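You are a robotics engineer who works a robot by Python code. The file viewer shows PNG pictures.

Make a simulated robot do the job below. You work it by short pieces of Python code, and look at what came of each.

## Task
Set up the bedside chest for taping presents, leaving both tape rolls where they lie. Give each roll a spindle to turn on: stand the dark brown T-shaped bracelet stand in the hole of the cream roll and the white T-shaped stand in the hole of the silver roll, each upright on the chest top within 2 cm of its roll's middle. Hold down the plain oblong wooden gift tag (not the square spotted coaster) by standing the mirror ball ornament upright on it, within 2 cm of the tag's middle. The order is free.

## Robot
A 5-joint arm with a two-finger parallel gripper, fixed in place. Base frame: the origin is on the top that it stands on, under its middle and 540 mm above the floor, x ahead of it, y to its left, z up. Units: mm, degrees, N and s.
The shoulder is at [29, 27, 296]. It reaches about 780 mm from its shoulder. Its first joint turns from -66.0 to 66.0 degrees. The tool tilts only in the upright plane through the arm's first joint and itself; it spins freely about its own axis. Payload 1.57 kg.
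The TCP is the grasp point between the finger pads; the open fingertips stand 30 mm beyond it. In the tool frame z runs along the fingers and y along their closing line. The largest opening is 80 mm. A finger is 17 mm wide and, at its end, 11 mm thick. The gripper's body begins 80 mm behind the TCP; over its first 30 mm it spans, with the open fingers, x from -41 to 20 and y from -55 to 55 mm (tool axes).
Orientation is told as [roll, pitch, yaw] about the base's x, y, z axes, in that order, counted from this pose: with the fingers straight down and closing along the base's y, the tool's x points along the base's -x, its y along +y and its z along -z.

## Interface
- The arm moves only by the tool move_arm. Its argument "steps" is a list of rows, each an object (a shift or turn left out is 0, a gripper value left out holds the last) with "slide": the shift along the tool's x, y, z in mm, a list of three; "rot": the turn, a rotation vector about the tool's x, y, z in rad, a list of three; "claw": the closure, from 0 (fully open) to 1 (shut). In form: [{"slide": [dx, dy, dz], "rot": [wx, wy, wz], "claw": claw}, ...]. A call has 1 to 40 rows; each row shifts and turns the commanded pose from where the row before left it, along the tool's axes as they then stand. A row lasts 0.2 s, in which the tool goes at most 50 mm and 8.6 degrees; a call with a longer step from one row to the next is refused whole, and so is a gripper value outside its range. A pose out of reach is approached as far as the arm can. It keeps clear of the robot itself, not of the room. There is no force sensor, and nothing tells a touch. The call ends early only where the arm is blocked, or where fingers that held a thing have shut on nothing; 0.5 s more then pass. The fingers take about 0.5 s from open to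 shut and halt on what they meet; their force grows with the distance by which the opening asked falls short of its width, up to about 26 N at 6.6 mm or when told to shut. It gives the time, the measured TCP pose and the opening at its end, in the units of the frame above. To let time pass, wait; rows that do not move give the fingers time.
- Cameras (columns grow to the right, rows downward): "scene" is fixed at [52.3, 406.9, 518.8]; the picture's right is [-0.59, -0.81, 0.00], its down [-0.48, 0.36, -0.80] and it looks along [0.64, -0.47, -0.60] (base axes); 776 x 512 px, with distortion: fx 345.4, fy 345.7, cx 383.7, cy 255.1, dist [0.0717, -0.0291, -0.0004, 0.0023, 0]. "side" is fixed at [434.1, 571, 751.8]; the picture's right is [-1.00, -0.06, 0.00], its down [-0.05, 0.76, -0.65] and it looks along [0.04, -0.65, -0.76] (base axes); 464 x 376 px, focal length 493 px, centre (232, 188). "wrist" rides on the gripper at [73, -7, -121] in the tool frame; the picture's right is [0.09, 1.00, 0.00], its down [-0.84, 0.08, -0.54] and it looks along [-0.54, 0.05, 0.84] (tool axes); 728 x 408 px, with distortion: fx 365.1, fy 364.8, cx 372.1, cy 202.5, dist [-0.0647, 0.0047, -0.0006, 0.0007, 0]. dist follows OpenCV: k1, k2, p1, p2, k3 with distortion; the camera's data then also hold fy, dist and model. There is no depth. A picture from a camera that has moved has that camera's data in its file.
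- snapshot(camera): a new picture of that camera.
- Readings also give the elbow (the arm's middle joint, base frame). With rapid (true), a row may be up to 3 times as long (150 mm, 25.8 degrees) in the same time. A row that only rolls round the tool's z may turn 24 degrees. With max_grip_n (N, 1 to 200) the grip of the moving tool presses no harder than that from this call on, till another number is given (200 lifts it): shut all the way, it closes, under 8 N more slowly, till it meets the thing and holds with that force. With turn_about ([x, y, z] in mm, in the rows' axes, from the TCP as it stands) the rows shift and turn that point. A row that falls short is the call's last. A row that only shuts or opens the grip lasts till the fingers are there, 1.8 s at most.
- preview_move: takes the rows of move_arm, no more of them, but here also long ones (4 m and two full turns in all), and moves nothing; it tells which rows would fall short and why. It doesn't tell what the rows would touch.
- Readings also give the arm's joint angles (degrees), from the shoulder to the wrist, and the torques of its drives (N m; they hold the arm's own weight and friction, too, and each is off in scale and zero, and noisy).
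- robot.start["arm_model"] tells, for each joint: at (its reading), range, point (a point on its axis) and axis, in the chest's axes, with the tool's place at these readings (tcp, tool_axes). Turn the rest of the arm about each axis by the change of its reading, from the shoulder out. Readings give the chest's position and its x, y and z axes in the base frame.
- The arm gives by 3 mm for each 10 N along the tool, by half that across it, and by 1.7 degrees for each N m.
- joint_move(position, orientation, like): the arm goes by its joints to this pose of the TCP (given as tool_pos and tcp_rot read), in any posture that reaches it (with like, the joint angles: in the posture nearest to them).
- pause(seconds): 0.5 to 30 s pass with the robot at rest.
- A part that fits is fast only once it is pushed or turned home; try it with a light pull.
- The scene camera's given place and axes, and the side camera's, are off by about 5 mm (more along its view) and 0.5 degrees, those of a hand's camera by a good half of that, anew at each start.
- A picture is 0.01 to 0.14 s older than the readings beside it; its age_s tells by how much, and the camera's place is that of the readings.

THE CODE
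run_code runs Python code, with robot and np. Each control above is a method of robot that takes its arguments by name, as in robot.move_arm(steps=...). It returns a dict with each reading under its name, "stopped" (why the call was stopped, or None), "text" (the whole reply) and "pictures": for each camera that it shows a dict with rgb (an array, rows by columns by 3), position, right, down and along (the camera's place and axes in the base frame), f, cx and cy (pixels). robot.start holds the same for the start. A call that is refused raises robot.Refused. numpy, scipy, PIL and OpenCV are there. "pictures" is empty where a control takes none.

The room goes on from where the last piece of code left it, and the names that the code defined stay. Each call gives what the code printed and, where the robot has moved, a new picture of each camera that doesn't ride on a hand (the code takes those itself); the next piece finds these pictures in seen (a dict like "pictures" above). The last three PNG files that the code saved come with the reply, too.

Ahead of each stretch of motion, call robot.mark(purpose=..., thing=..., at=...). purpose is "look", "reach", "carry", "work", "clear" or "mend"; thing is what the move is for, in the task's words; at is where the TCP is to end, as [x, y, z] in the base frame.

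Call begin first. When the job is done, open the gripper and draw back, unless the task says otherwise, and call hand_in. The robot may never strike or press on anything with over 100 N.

Request:
begin()

```text
The code runs in /workdir/runs/start0.
time_s: 0.0
tool_pos: [229.1, 211.5, 255.3]
tcp_rot: [0.0, 0.0, 0.1]
gripper_width: 79.9
joint angles: [-42.7, -9.7, 0.0, 120.3, 0.0, 69.4, 42.7]
joint torques: [-0.03, -2.98, 0.12, -3.72, 0.03, -0.01, 0.02]
elbow: [14.6, 11.5, 555.6]
chest position: [0.1, -0.7, 295.5]
chest axes: [[1.0, 0.0002, 0.0], [-0.0002, 1.0, 0.0], [0.0, 0.0, 1.0]]
at 0 s; pictures: scene, side
```

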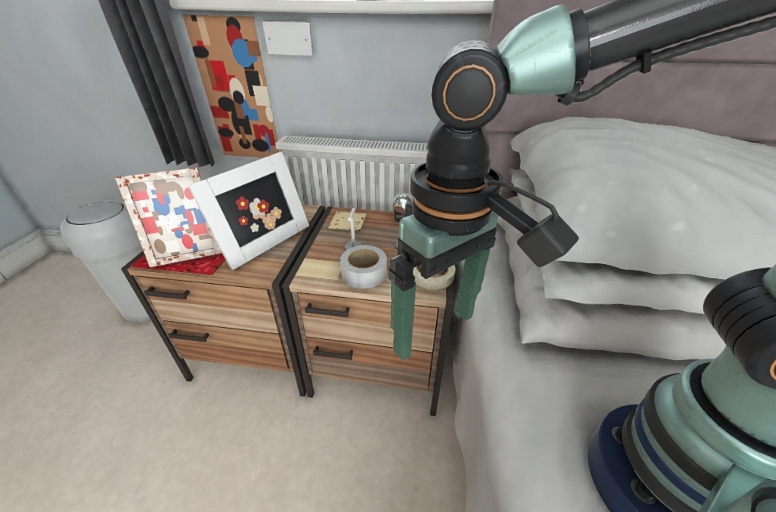

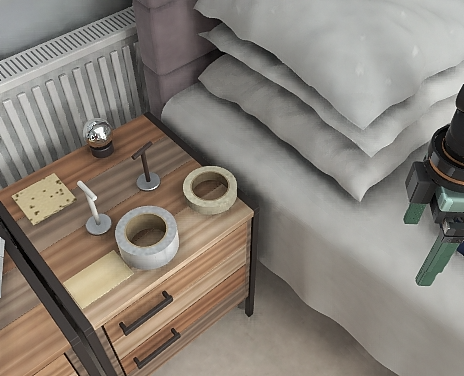

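```python
import numpy as np, cv2
from PIL import Image
s=robot.start
print({k:v for k,v in s.items() if k not in('pictures','text')})
for k,p in s['pictures'].items(): print(k,{a:b for a,b in p.items() if a!='rgb'})
w=robot.snapshot(camera='wrist')
print(w['text'])
pw=w['pictures']['wrist']; print({a:b for a,b in pw.items() if a!='rgb'})
Image.fromarray(pw['rgb']).save('w0.png')
def crop(p,box,sc,name):
    im=Image.fromarray(p['rgb']).crop(box); im=im.resize((im.width*sc,im.height*sc),Image.BICUBIC); im.save(name)
crop(s['pictures']['side'],(0,100,270,330),5,'side.png')
crop(s['pictures']['scene'],(280,180,480,310),6,'scene.png')
```

```text
{'stopped': None, 'time_s': 0.0, 'tool_pos': [229.1, 211.5, 255.3], 'tcp_rot': [0.0, 0.0, 0.1], 'gripper_width': 79.9, 'joint angles': [-42.7, -9.7, 0.0, 120.3, 0.0, 69.4, 42.7], 'joint torques': [-0.03, -2.98, 0.12, -3.72, 0.03, -0.01, 0.02], 'elbow': [14.6, 11.5, 555.6], 'chest position': [0.1, -0.7, 295.5], 'chest axes': [[1.0, 0.0002, 0.0], [-0.0002, 1.0, 0.0], [0.0, 0.0, 1.0]], 'arm_model': {'at': [-42.72, -9.72, 0.0, 120.27, -0.01, 69.43, 42.68], 'range': [[-64.0, 64.0], [-84.0, 118.0], [0.0, 0.0], [2.0, 147.0], [0.0, 0.0], [-107.0, 124.0], [-172.0, 172.0]], 'point': [[0.0, 0.0, -106.0], [29.4, 27.1, 0.0], [19.8, 18.3, 76.2], [14.7, 13.6, 257.9], [87.4, 80.7, 246.3], [228.9, 211.4, 174.1], [228.9, 211.4, 114.1]], 'axis': [[0.0, 0.0, -1.0], [-0.6784, 0.7347, 0.0], [0.0, 0.0, 0.0], [-0.6784, 0.7347, 0.0], [0.0, 0.0, 0.0], [-0.6784, 0.7347, 0.0], [0.0002, 0.0002, -1.0]], 'slides': [False, False, False, False, False, False, False], 'tcp': [228.9, 211.4, -40.9], 'tool_axes': [[-1.0, -0.0008, -0.0002], [-0.0008, 1.0, 0.0002], [0.0002, 0.0002, -1.0]]}}
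scene {'position': array([ 52.3, 406.9, 518.8]), 'right': array([-0.5911, -0.8066,  0.    ]), 'down': array([-0.485 ,  0.3554, -0.7991]), 'along': array([ 0.6445, -0.4723, -0.6012]), 'f': 345.4, 'cx': 383.7, 'cy': 255.1, 'fy': 345.7, 'dist': array([ 0.0717, -0.0291, -0.0004,  0.0023,  0.    ]), 'model': 'radial', 'age_s': 0.045}
wrist {'position': array([155.6, 205.4, 377.7]), 'right': array([-9.300e-02,  9.957e-01, -3.000e-04]), 'down': array([0.8371, 0.0783, 0.5414]), 'along': array([ 0.5392,  0.05  , -0.8407]), 'f': 365.1, 'cx': 372.1, 'cy': 202.5, 'fy': 364.8, 'dist': array([-0.0647,  0.0047, -0.0006,  0.0007,  0.    ]), 'model': 'radial', 'age_s': 0.024}
side {'position': array([434.1, 571. , 751.8]), 'right': array([-0.9979, -0.0645,  0.    ]), 'down': array([-0.0491,  0.7596, -0.6486]), 'along': array([ 0.0418, -0.6472, -0.7611]), 'f': 493.1, 'cx': 232.0, 'cy': 188.0, 'age_s': 0.055}
taken
{'position': array([155.6, 205.4, 377.7]), 'right': array([-9.300e-02,  9.957e-01, -3.000e-04]), 'down': array([0.8371, 0.0783, 0.5414]), 'along': array([ 0.5392,  0.05  , -0.8407]), 'f': 365.1, 'cx': 372.1, 'cy': 202.5, 'fy': 364.8, 'dist': array([-0.0647,  0.0047, -0.0006,  0.0007,  0.    ]), 'model': 'radial', 'age_s': 0.024}
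at 0 s; pictures: w0.png, side.png, scene.png
```

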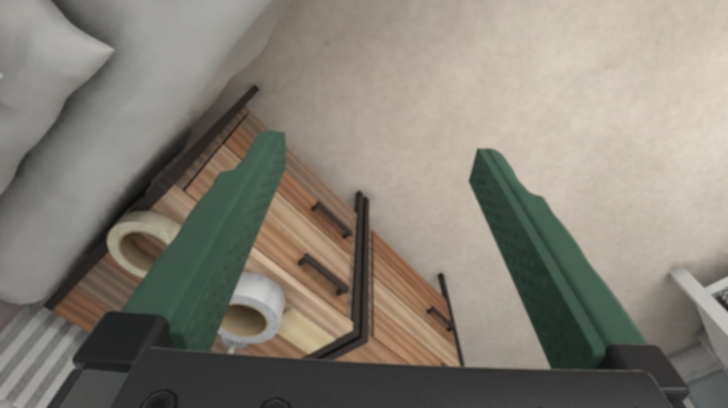

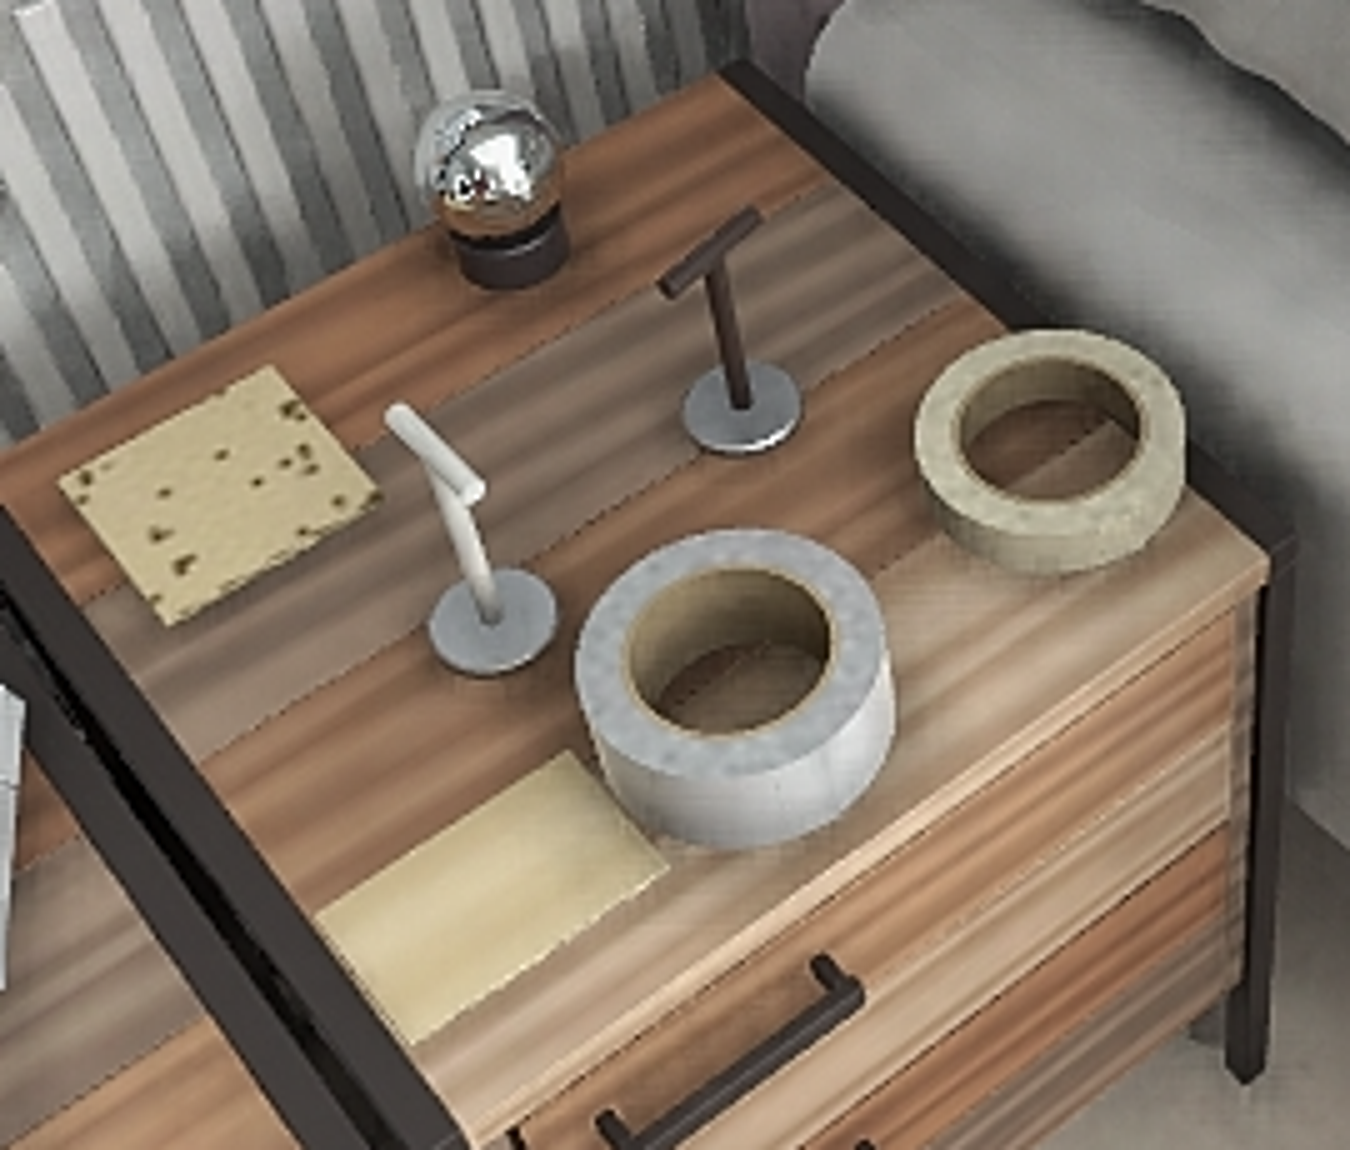

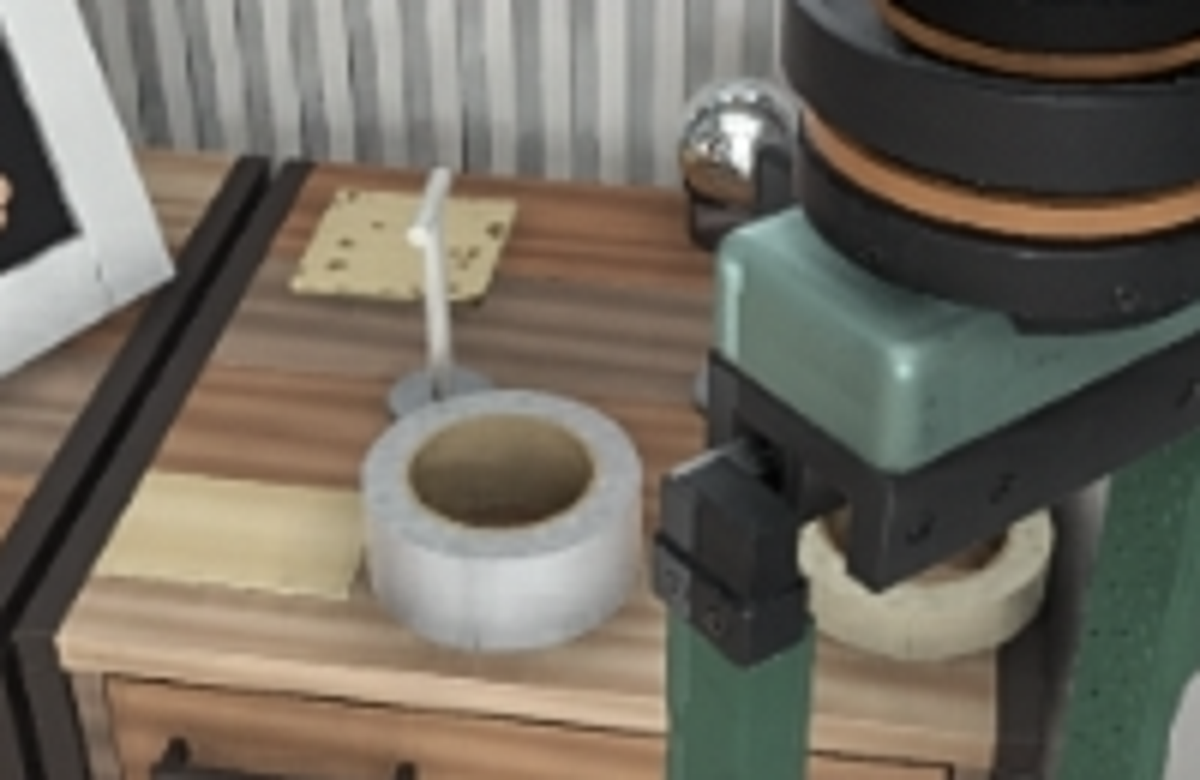

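```python
def KD(p):
    K=np.array([[p['f'],0,p['cx']],[0,p.get('fy',p['f']),p['cy']],[0,0,1.]]); D=np.array(p.get('dist',np.zeros(5)),float); return K,D
def Rc(p): return np.array([p['right'],p['down'],p['along']],float)
def ray(p,uv):
    K,D=KD(p); n=cv2.undistortPoints(np.array([[uv]],float),K,D)[0,0]
    d=Rc(p).T@np.array([n[0],n[1],1]); return np.array(p['position'],float),d/np.linalg.norm(d)
def proj(p,X):
    K,D=KD(p); X=np.atleast_2d(np.array(X,float)); c=(X-p['position'])@Rc(p).T
    return cv2.projectPoints(c,np.zeros(3),np.zeros(3),K,D)[0][:,0]
def onz(p,uv,z):
    o,d=ray(p,uv); return o+d*(z-o[2])/d[2]
def tri(*obs):
    A=np.zeros((3,3));b=np.zeros(3);rs=[ray(p,uv) for p,uv in obs]
    for o,d in rs:
        M=np.eye(3)-np.outer(d,d);A+=M;b+=M@o
    X=np.linalg.solve(A,b)
    return X.round(1),[round(float(np.linalg.norm(np.cross(X-o,d))),1) for o,d in rs]
S0=s['pictures']['side'];C0=s['pictures']['scene'];W0=pw
sd=lambda x,y:(S0,((x+.5)/5-.5,(y+.5)/5-.5+100))
sc=lambda x,y:(C0,((x+.5)/6-.5+280,(y+.5)/6-.5+180))
pairs={'coaster far-left':(sd(58,484),sc(340,190)),'coaster far right':(sd(271,365),sc(517,201)),'coaster near right':(sd(383,496),sc(484,301)),'coaster near left':(sd(168,627),sc(289,290)),
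'tag FL':(sd(315,917),sc(150,472)),'tag NR':(sd(669,868),sc(349,597)),'tag NL':(sd(412,1043),sc(94,574)),
'top NL':(sd(470,1140),sc(57,633)),
'silver top':(sd(731,652),sc(502,470)),'white tip near':(sd(474,490),sc(419,235)),'white tip far':(sd(396,413),sc(441,173)),'ball':(sd(490,163),sc(741,142)),'white base':(sd(493,620),sc(442,397))}
for k,v in pairs.items(): print(k,tri(*v))
```

```text
coaster far-left (array([935. , -49.9, -41.5]), [0.9, 0.9])
coaster far right (array([ 864.6, -118.1,  -38.4]), [1.2, 1.2])
coaster near right (array([799. , -53.7, -43.3]), [0.8, 0.8])
coaster near left (array([866. ,  19. , -43.3]), [1.6, 1.6])
tag FL (array([771. , 142. , -44.7]), [1.2, 1.2])
tag NR (array([646.8, 112.4, -46.6]), [1.2, 1.2])
tag NL (array([722.6, 190.1, -45.6]), [2.6, 2.6])
top NL (array([693.8, 221.4, -44.3]), [0.6, 0.6])
silver top (array([6.292e+02, 4.620e+01, 3.000e-01]), [0.8, 0.8])
white tip near (array([717.9,  26.3,  63.2]), [1.7, 1.7])
white tip far (array([755.4,  -7.9,  64.3]), [1.1, 1.1])
ball (array([ 779.2, -200.7,    8. ]), [1.6, 1.6])
white base (array([736.3,   9.9, -39. ]), [1.3, 1.3])
at 0 s; pictures: none, as the robot has not moved
```

```python
crop(W0,(90,70,400,380),4,'w0c.png')
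crop(C0,(260,190,480,430),5,'scene.png')
crop(S0,(0,200,280,376),5,'side.png')
```

```text
at 0 s; pictures: w0c.png, scene.png, side.png
```

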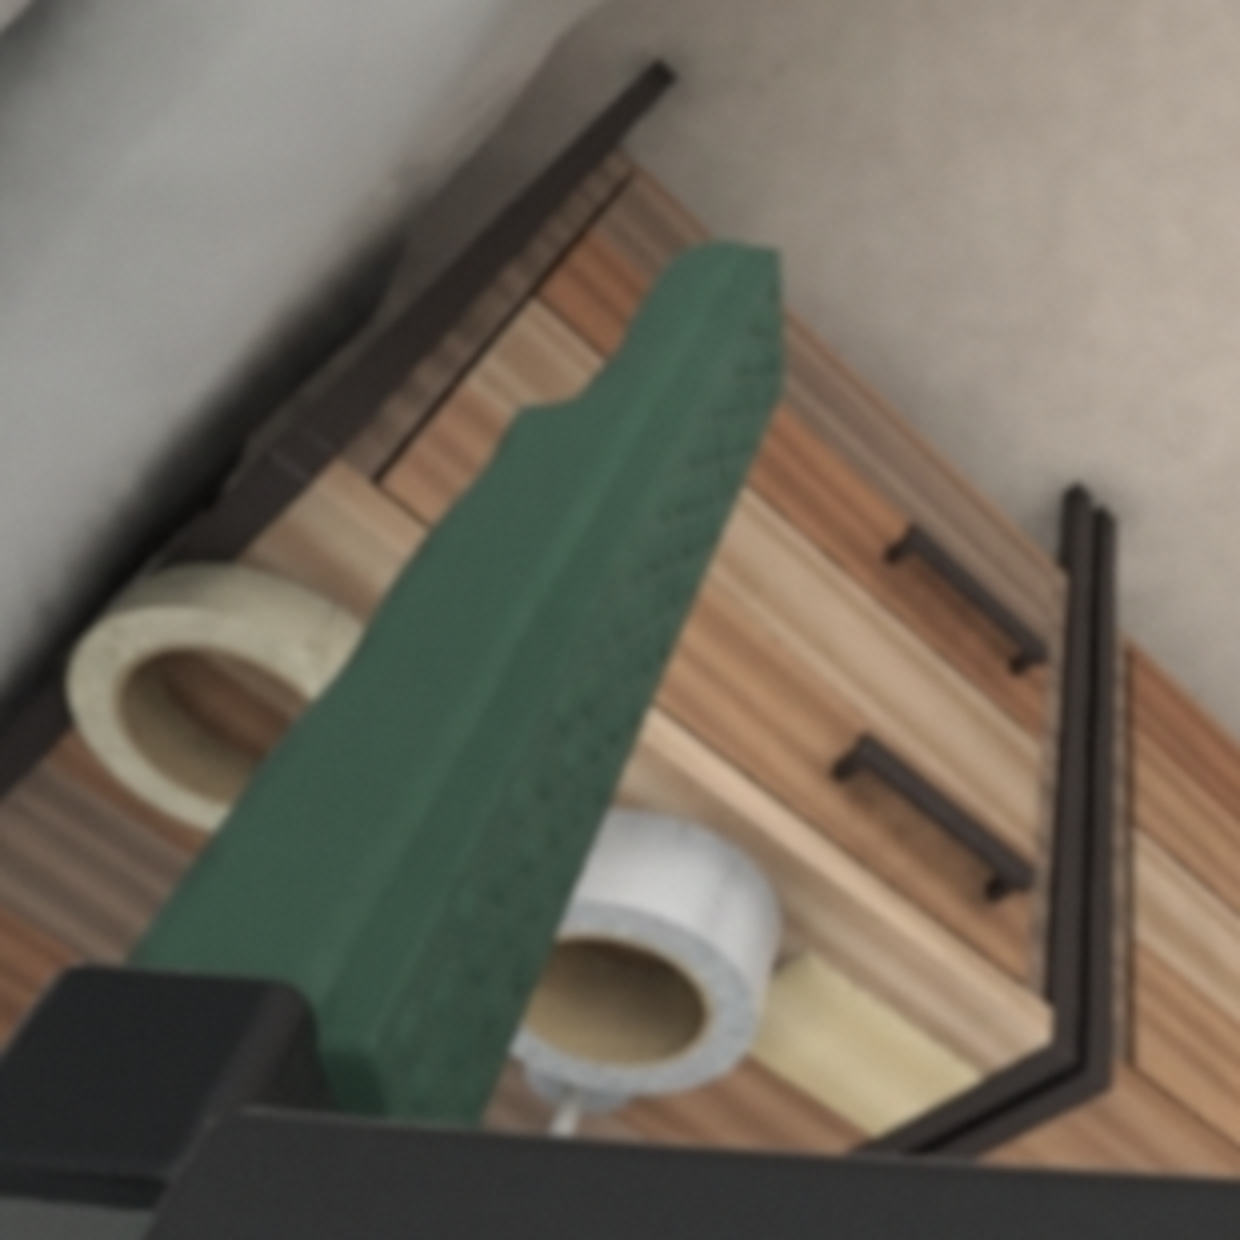

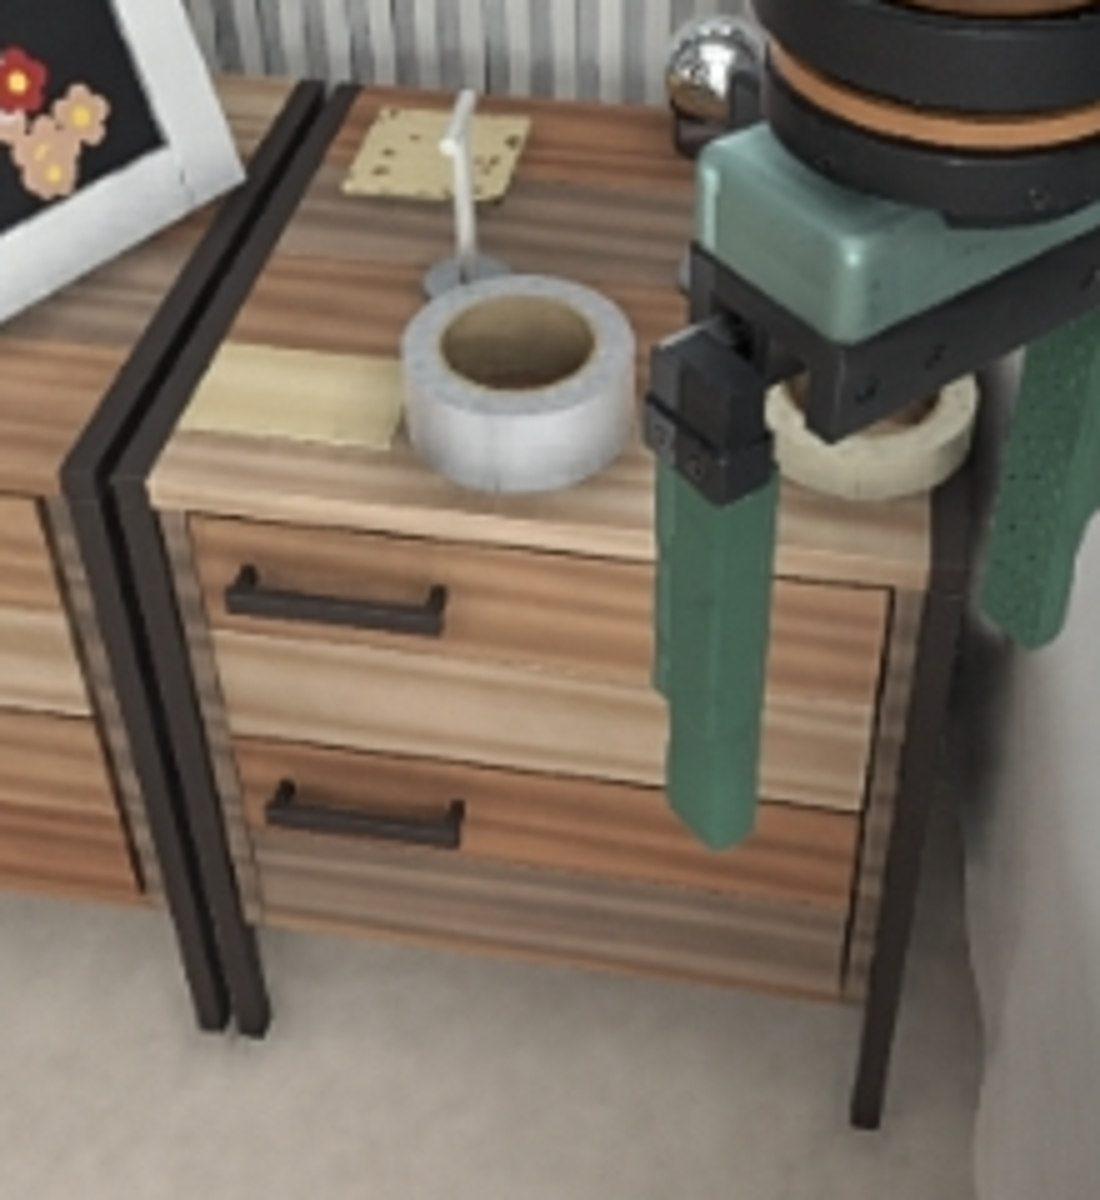

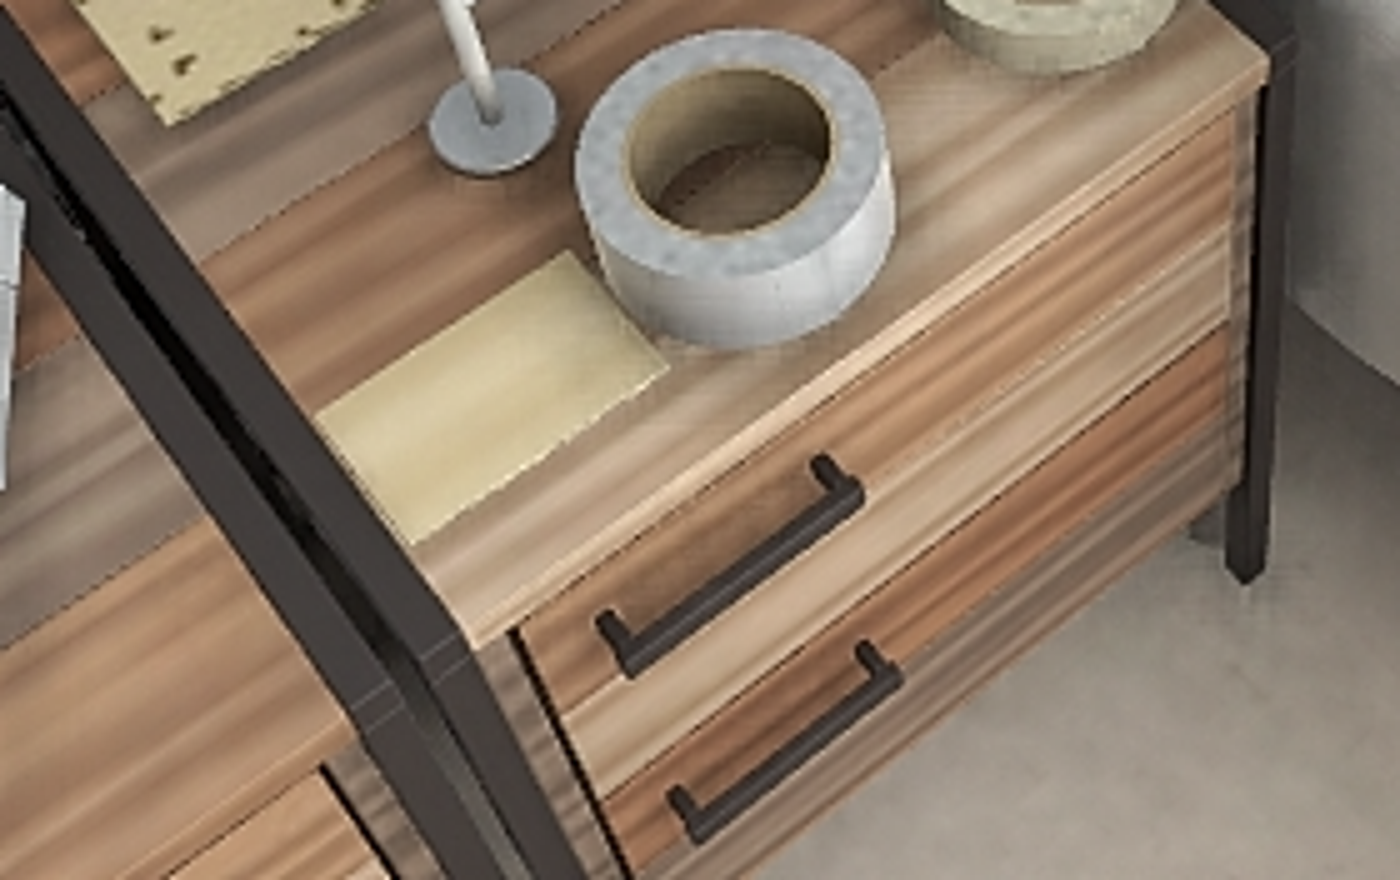

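```python
np.set_printoptions(suppress=True,precision=1)
def mk(p,x0,y0,k): return lambda x,y:(p,((x+.5)/k-.5+x0,(y+.5)/k-.5+y0))
wr=mk(W0,90,70,4); sc2=mk(C0,260,190,5); sd2=mk(S0,0,200,5)
T={'leg':(wr(660,60),sc2(878,1129),sd2(1245,584)),'drawerTR':(wr(376,484),sc2(892,588),None),'topNL':(wr(1051,1030),sc2(148,482),sd2(466,632)),'tagNR':(wr(808,952),sc2(390,449),sd2(669,368)),'topNR':(wr(313,483),sc2(930,561),sd2(1268,58)),'wbase':(wr(574,1090),sc2(467,281),sd2(492,120))}
for k,v in T.items():
    v=[a for a in v if a]
    print(k,tri(*v),[tri(v[i],v[j])[0] for i in range(len(v)) for j in range(i)])
for z in (-44,):
    print('cream',onz(*sd(1051,428),z+28),'brown base',onz(*sd(743,406),z+4),'ballbase',onz(*sd(515,245),z))
```

```text
leg (array([ 428.6,  -71.3, -564.3]), [1.5, 1.6, 3.0]) [array([ 428.9,  -72.4, -563.2]), array([ 428.7,  -71.9, -567.9]), array([ 427.9,  -69.2, -561.5])]
drawerTR (array([458.2, -53.2, -89. ]), [1.8, 1.8]) [array([458.2, -53.2, -89. ])]
topNL (array([696. , 219.7, -47.3]), [0.5, 1.5, 1.6]) [array([696.5, 220.3, -48.2]), array([695.8, 219.4, -46. ]), array([696.7, 219. , -48.7])]
tagNR (array([645.5, 114.5, -42.4]), [2.7, 3.4, 1.0]) [array([644. , 115.4, -41.4]), array([645.1, 115. , -38.9]), array([646.9, 112.5, -47.3])]
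topNR (array([431.3, -48.6, -45.7]), [3.1, 2.3, 0.9]) [array([449.5, -67.9, -72.5]), array([431. , -48.4, -43.4]), array([430.7, -47.6, -46.7])]
wbase (array([735.3,  11.2, -32.9]), [6.5, 5.3, 1.3]) [array([741. ,   8.1, -36.7]), array([734.4,  11.5, -28.3]), array([736.6,  10.3, -38.9])]
cream [522.3 -86.5 -16. ] brown base [ 657.5 -110.9  -40. ] ballbase [ 779.2 -204.3  -44. ]
at 0 s; pictures: none, as the robot has not moved
```

```python
from scipy.spatial.transform import Rotation as Rot
from PIL import ImageDraw
R0=np.diag([-1.,1,-1])
def Rof(r): return Rot.from_euler('xyz',r['tcp_rot'],degrees=True).as_matrix()@R0
def overlay(p,box,k,name,pts=(),lines=()):
    im=Image.fromarray(p['rgb']).crop(box); im=im.resize((im.width*k,im.height*k),Image.BICUBIC); d=ImageDraw.Draw(im)
    f=lambda X:(proj(p,X)-np.array(box[:2])+.5)*k-.5
    if len(pts):
        for u,v in f(pts): d.ellipse([u-2,v-2,u+2,v+2],fill=(255,0,0))
    for L in lines: d.line([tuple(q) for q in f(L)],fill=(255,0,0),width=1)
    if name: im.save(name)
    return im
def tips(r):
    R=Rof(r);P=np.array(r['tool_pos']);w=r['gripper_width']/2
    return [[P+R@np.array([x,sg*y,30]) for x,y in((8.5,w),(8.5,w+11),(-8.5,w+11),(-8.5,w),(8.5,w))] for sg in(1,-1)]
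overlay(S0,(380,150,464,300),7,'a.png',lines=tips(s))
overlay(C0,(370,250,500,380),7,'b.png',lines=tips(s))
overlay(W0,(200,100,560,250),3,'c.png',lines=tips(s))
def pose_R(az,tilt,spin):
    # tilt outward from straight down, spin about tool z
    return Rot.from_euler('z',az,degrees=True).as_matrix()@Rot.from_euler('y',-tilt,degrees=True).as_matrix()@R0@Rot.from_euler('z',spin,degrees=True).as_matrix()
def row(P,R,P2,R2,claw=None):
    d={'slide':(R.T@(np.array(P2)-np.array(P))).tolist(),'rot':Rot.from_matrix(R.T@R2).as_rotvec().tolist()}
    if claw is not None:d['claw']=float(claw)
    return d
for X,t in (((779,-200,8),69),((750,-193,20),69),((730,-188,25),69),((720,-185,25),55)):
    az=np.degrees(np.arctan2(X[1],X[0]))
    print(X,t,robot.preview_move(steps=[row(s['tool_pos'],Rof(s),X,pose_R(az,t,0))])['text'])
```

```text
(779, -200, 8) 69 would fall short: row 1 (row 1: the arm can't take that pose from this posture; short by 681.0 mm and 69.0 degrees; no clear posture reaches the last pose from here)
(750, -193, 20) 69 would fall short: row 1 (row 1: the arm can't take that pose from this posture; short by 654.0 mm and 69.0 degrees; no clear posture reaches the last pose from here)
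(730, -188, 25) 69 would fall short: row 1 (row 1: the arm can't take that pose from this posture; short by 632.0 mm and 68.0 degrees; another posture of the arm reaches the last pose)
(720, -185, 25) 55 would fall short: row 1 (row 1: the arm can't take that pose from this posture; short by 576.0 mm and 54.0 degrees; another posture of the arm reaches the last pose)
at 0 s; pictures: scene, side, a.png, b.png, c.png
```

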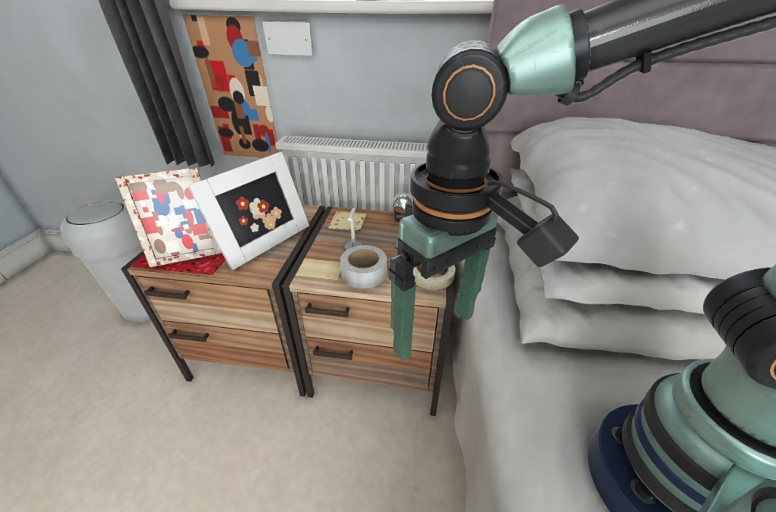

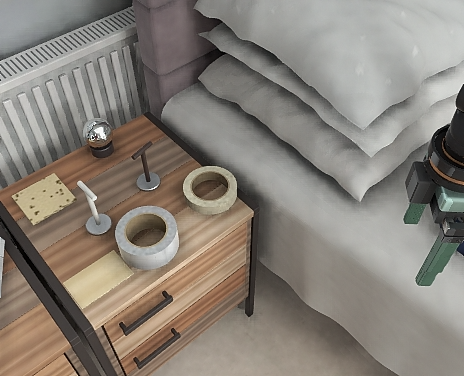

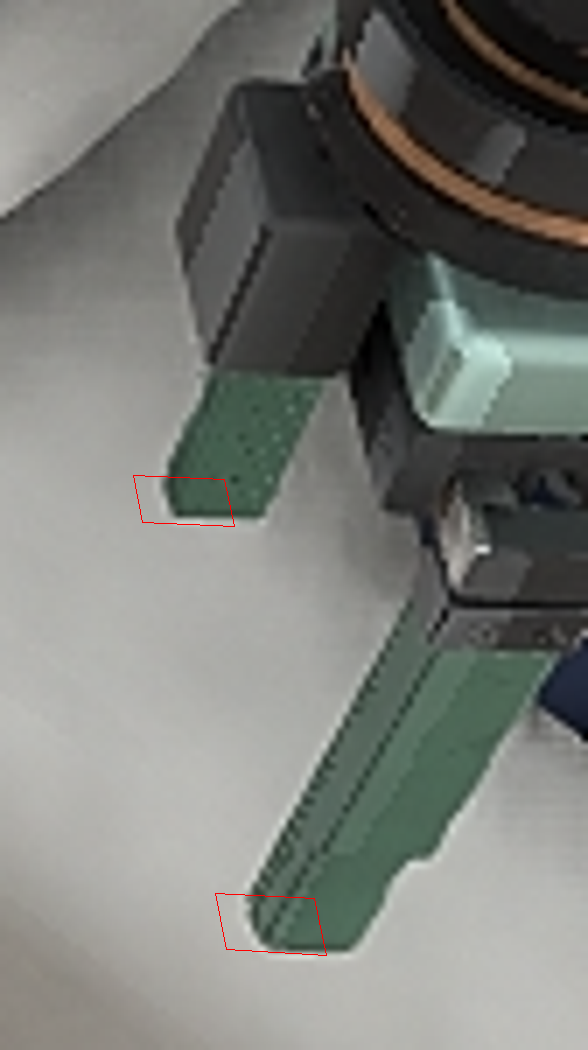

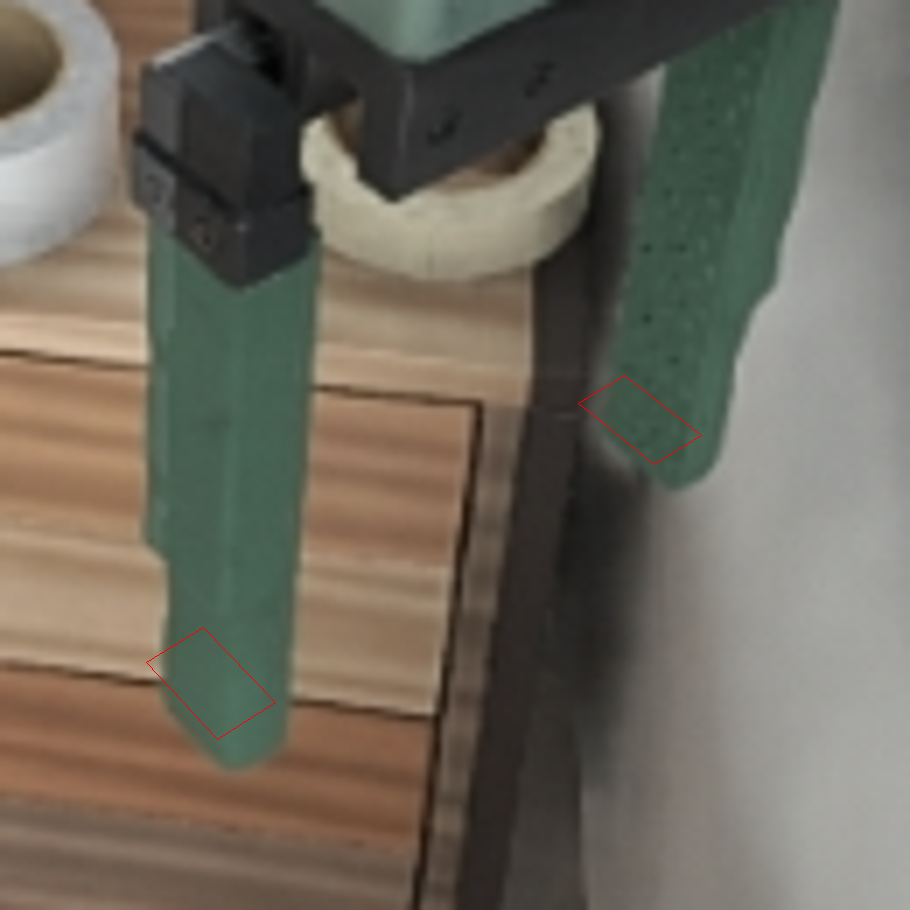

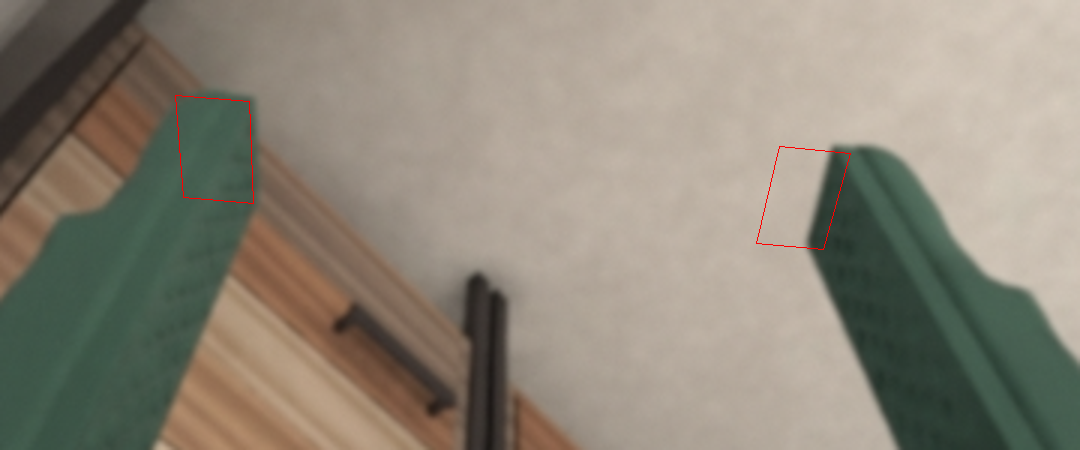

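```python
from scipy.interpolate import PchipInterpolator, CubicSpline
def PR(q):
    az,r,z,t,sp=q; a=np.radians(az); return np.array([r*np.cos(a),r*np.sin(a),z]),pose_R(az,t,sp)
def q_of(r):
    P=np.array(r['tool_pos']);R=Rof(r);az=np.degrees(np.arctan2(P[1],P[0]))
    a=R[:,2];t=np.degrees(np.arctan2(a[0]*np.cos(np.radians(az))+a[1]*np.sin(np.radians(az)),-a[2]))
    M=pose_R(az,t,0).T@R
    return np.array([az,np.hypot(*P[:2]),P[2],t,np.degrees(np.arctan2(M[1,0],M[0,0]))])
def plan(qs,mm=40,deg=7,claw=None,ease=(2,2)):
    qs=np.array(qs,float)
    def cost(a,b):
        (P,R),(P2,R2)=PR(a),PR(b); return max(np.linalg.norm(P2-P)/mm,np.degrees(Rot.from_matrix(R.T@R2).magnitude())/deg)
    u=np.r_[0,np.cumsum([cost(a,b) for a,b in zip(qs,qs[1:])])]
    f=PchipInterpolator(u,qs); uu=np.linspace(0,u[-1],300); Q=f(uu)
    c=np.r_[0,np.cumsum([cost(a,b) for a,b in zip(Q,Q[1:])])]
    n=1
    while True:
        v=np.array([min(1,(i+1)/(ease[0]+1),(n-i)/(ease[1]+1)) for i in range(n)])
        if v.sum()>=c[-1]:break
        n+=1
    return f(np.interp(np.cumsum(v)/v.sum()*c[-1],c,uu))
def rows_of(q0,Q,claws=None):
    P,R=PR(q0);out=[]
    for i,q in enumerate(Q):
        P2,R2=PR(q);out.append(row(P,R,P2,R2,None if claws is None else claws[i]));P,R=P2,R2
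    return out
Rt=Rof(s);camT=Rt.T@(W0['position']-np.array(s['tool_pos']));camR=Rc(W0)@Rt
print(camT,np.round(camR*1000))
def wcam(q):
    P,R=PR(q);p=dict(W0);p['position']=P+R@camT;p['right'],p['down'],p['along']=camR@R.T;return p
def circ(c,r,z=None):
    a=np.linspace(0,2*np.pi,49);return np.c_[c[0]+r*np.cos(a),c[1]+r*np.sin(a),np.full(49,c[2] if z is None else z)]
print('brown bar',onz(*sd(668,290),63),onz(*sd(757,213),63))
LL=[circ((629,46,0),55),circ((522,-86,-16),55),circ((657,-111,-42),26),circ((736,10,-42),26),circ((779,-202,8),32),circ((779,-202,-44),25),[(657,-111,-42),(657,-111,63)],[(736,10,-42),(736,10,63)],[(771,142,-44),(722,190,-44),(647,112,-44),(696,64,-44),(771,142,-44)],[(935,-50,-42),(865,-118,-42),(799,-54,-42),(866,19,-42),(935,-50,-42)]]
qc=q_of(s);print(qc)
ims=[overlay(wcam(q),(0,0,728,408),1,None,lines=LL) for q in ((10,440,225,10,22),(3,470,210,14,12),(-3,500,190,20,6),(-9.6,595,95,45,0))]
Image.fromarray(np.vstack([np.hstack([np.array(i) for i in ims[:2]]),np.hstack([np.array(i) for i in ims[2:]])])).save('a.png')
Q=plan([qc,(3,470,210,14,12)]);print(len(Q),robot.preview_move(steps=rows_of(qc,Q))['text'])
```

```text
[  73.5   -6.  -122.4] [[  91.  996.    0.]
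 [-837.   77. -541.]
 [-539.   49.  841.]]
brown bar [667.9 -79.6  63. ] [ 640.8 -124.    63. ]
[ 42.7 311.8 255.3   0.   42.6]
10 every row is in reach
at 0 s; pictures: scene, side, a.png
```

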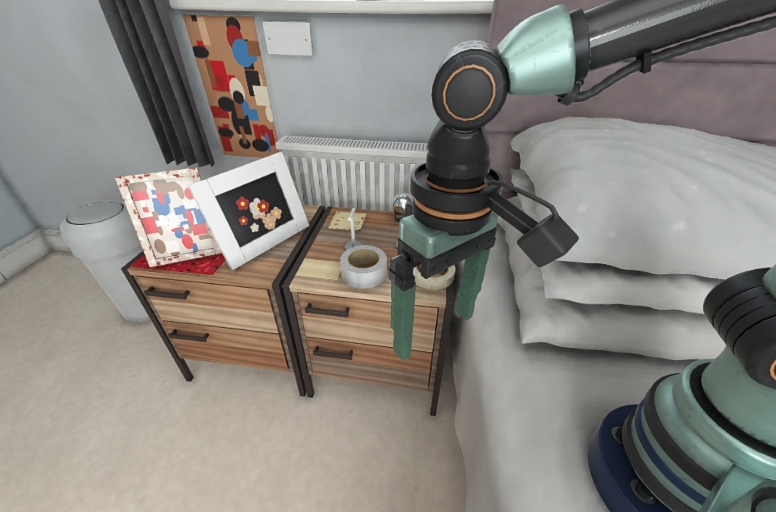

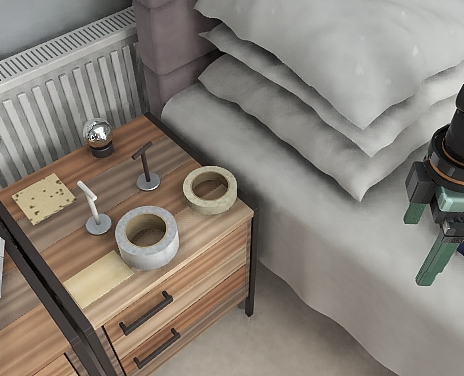

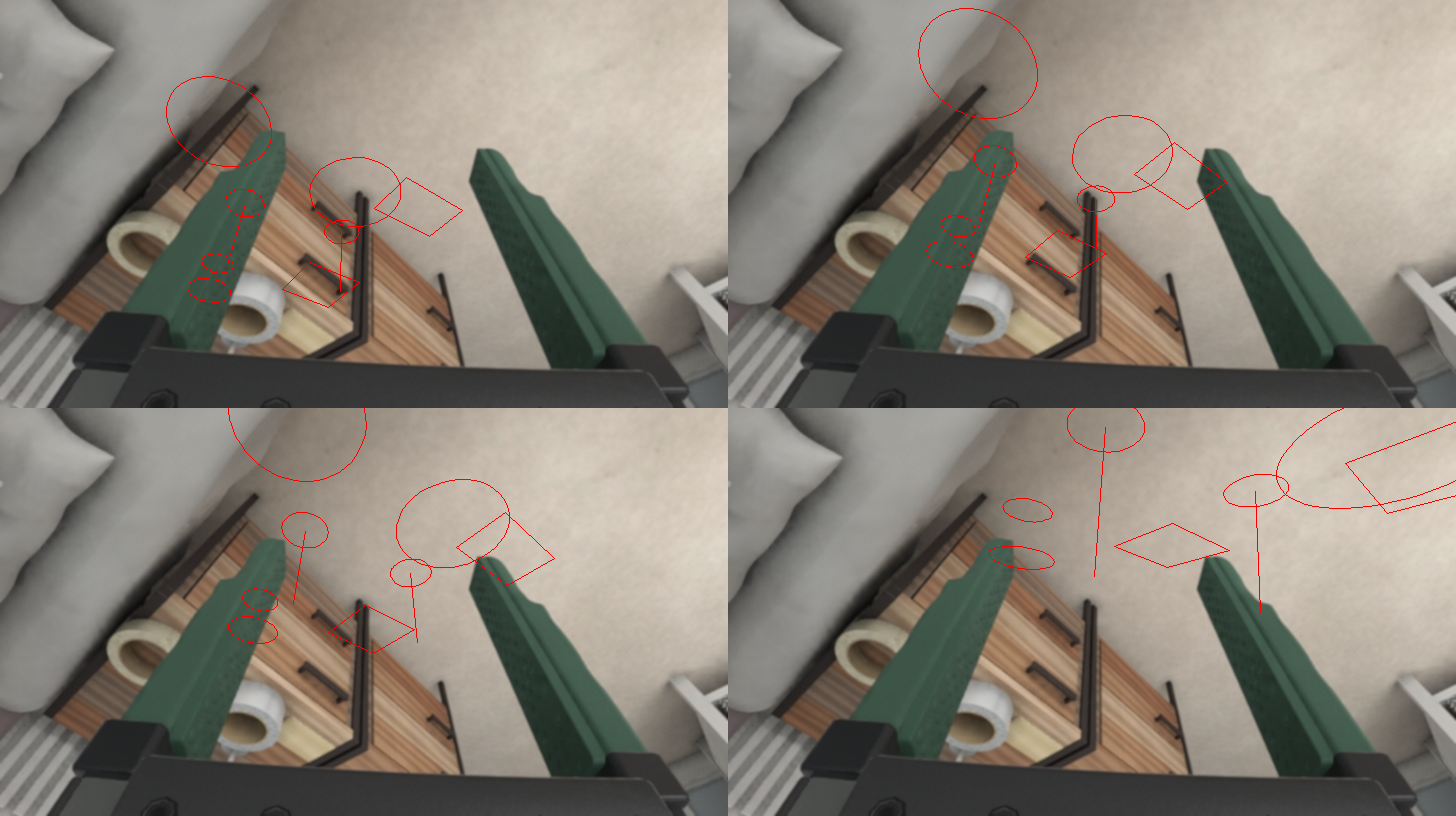

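```python
print('pillow low corner',tri((S0,(362,200)),(C0,(523,343))))
print('pillow mid corner',tri((S0,(371,156)),(C0,(545,298))))
print('pillow top corner',tri((S0,(363,128)),(W0,(113,50))), tri((S0,(362,200)),(W0,(113,50))))
print('pillow far corner',tri((S0,(198,8)),(C0,(512,145))))
print('frame corner',tri((S0,(5,241)),(C0,(308.5,225))))
overlay(wcam((-8.5,465,195,14,2)),(0,0,728,408),1,'a.png',lines=LL)
```

```text
pillow low corner (array([228.4, -24.4,  31.4]), [2.7, 2.7])
pillow mid corner (array([229.5, -46.9, 125.8]), [3.0, 3.0])
pillow top corner (array([235.1,  19.7, 189.2]), [57.5, 57.5]) (array([230.8, -20.1,  41.7]), [0.7, 0.7])
pillow far corner (array([ 567.2, -374.2,  209.6]), [3.1, 3.1])
frame corner (array([904.6,  63.3, -36.9]), [0.8, 0.8])
at 0 s; pictures: a.png
```

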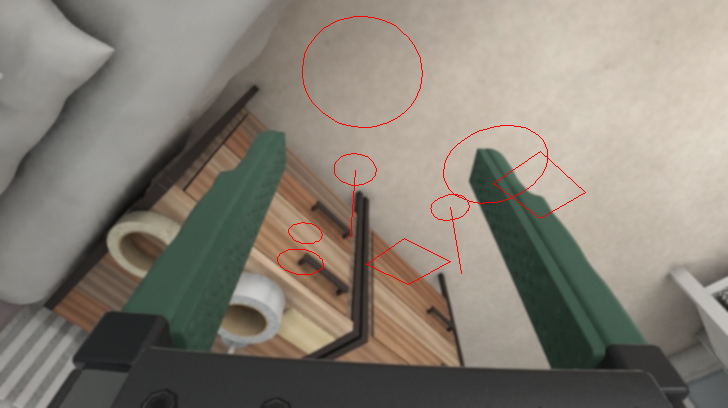

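```python
LOG=[dict(r=s,wrist=W0,side=S0,scene=C0)]
def shots(r):
    d=dict(r=r)
    for c in('wrist','side','scene'): d[c]=robot.snapshot(camera=c)['pictures'][c]
    LOG.append(d); Image.fromarray(d['wrist']['rgb']).resize((1456,816),Image.BICUBIC).save('w.png'); return d
def go(Q,claws=None,**kw):
    global qc
    rows=rows_of(qc,Q,claws)
    t=robot.preview_move(steps=rows)['text']
    assert 'every row is in reach' in t,t
    r=robot.move_arm(steps=rows,**kw); qc=np.array(Q[-1],float)
    print(r['text']);print('cmd',PR(qc)[0],qc,'meas',q_of(r),'stopped',r['stopped']);return r
q1=(-8.5,465,195,14,2)
robot.mark(purpose='reach',thing='dark brown T-shaped bracelet stand',at=PR(q1)[0].tolist())
r=go(plan([qc,q1]));d=shots(r)
```

```text
time_s: 2.9
tool_pos: [459.8, -68.0, 196.1]
tcp_rot: [0.6, -13.7, -10.5]
gripper_width: 79.9
joint angles: [8.5, 17.3, 0.0, 102.6, 0.0, 46.3, 2.0]
joint torques: [0.33, -6.15, 0.17, -3.57, 0.02, -0.26, -0.01]
elbow: [139.1, -21.4, 535.5]
joints allow a turn about the tool's z of: [170.0, -170.0]
chest position: [0.1, -0.7, 295.5]
chest axes: [[1.0, 0.0, 0.0], [0.0, 1.0, 0.0], [0.0, 0.0, 1.0]]
cmd [459.9 -68.7 195. ] [ -8.5 465.  195.   14.    2. ] meas [ -8.4 464.8 196.1  13.7   2. ] stopped None
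at 3 s; pictures: scene, side, w.png
```

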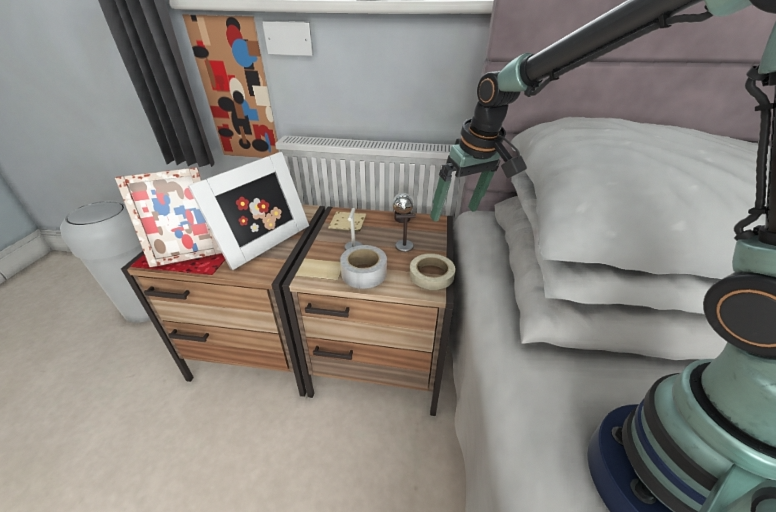

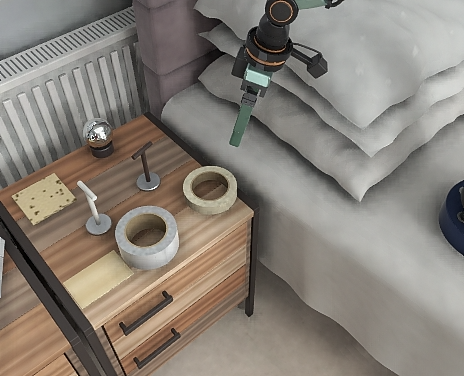

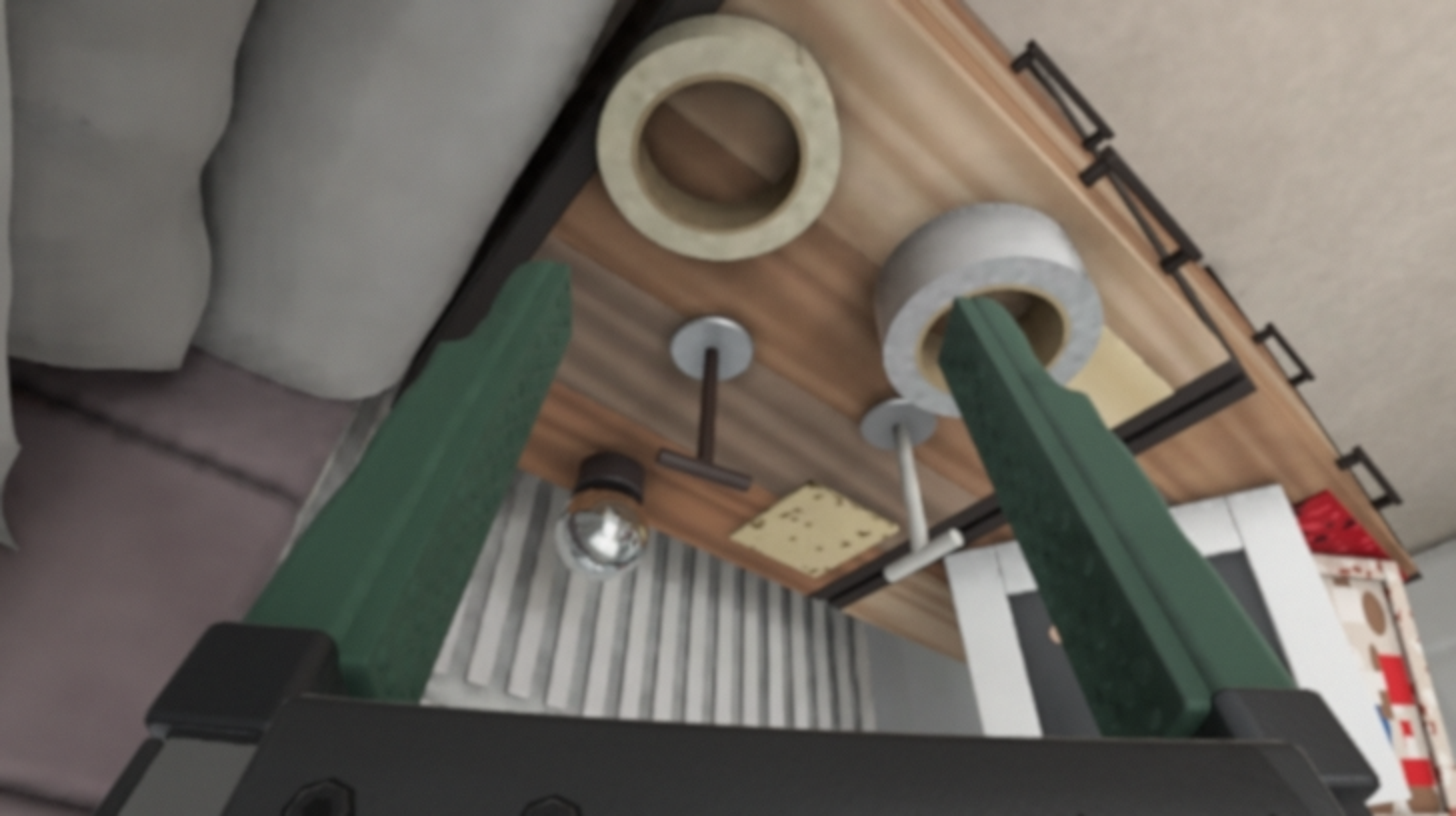

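```python
W1,S1,C1=d['wrist'],d['side'],d['scene']
crop(W1,(260,140,500,310),6,'a.png')
crop(C1,(280,180,480,310),7,'b.png')
crop(S1,(0,105,180,245),8,'c.png')
```

```text
at 3 s; pictures: a.png, b.png, c.png
```

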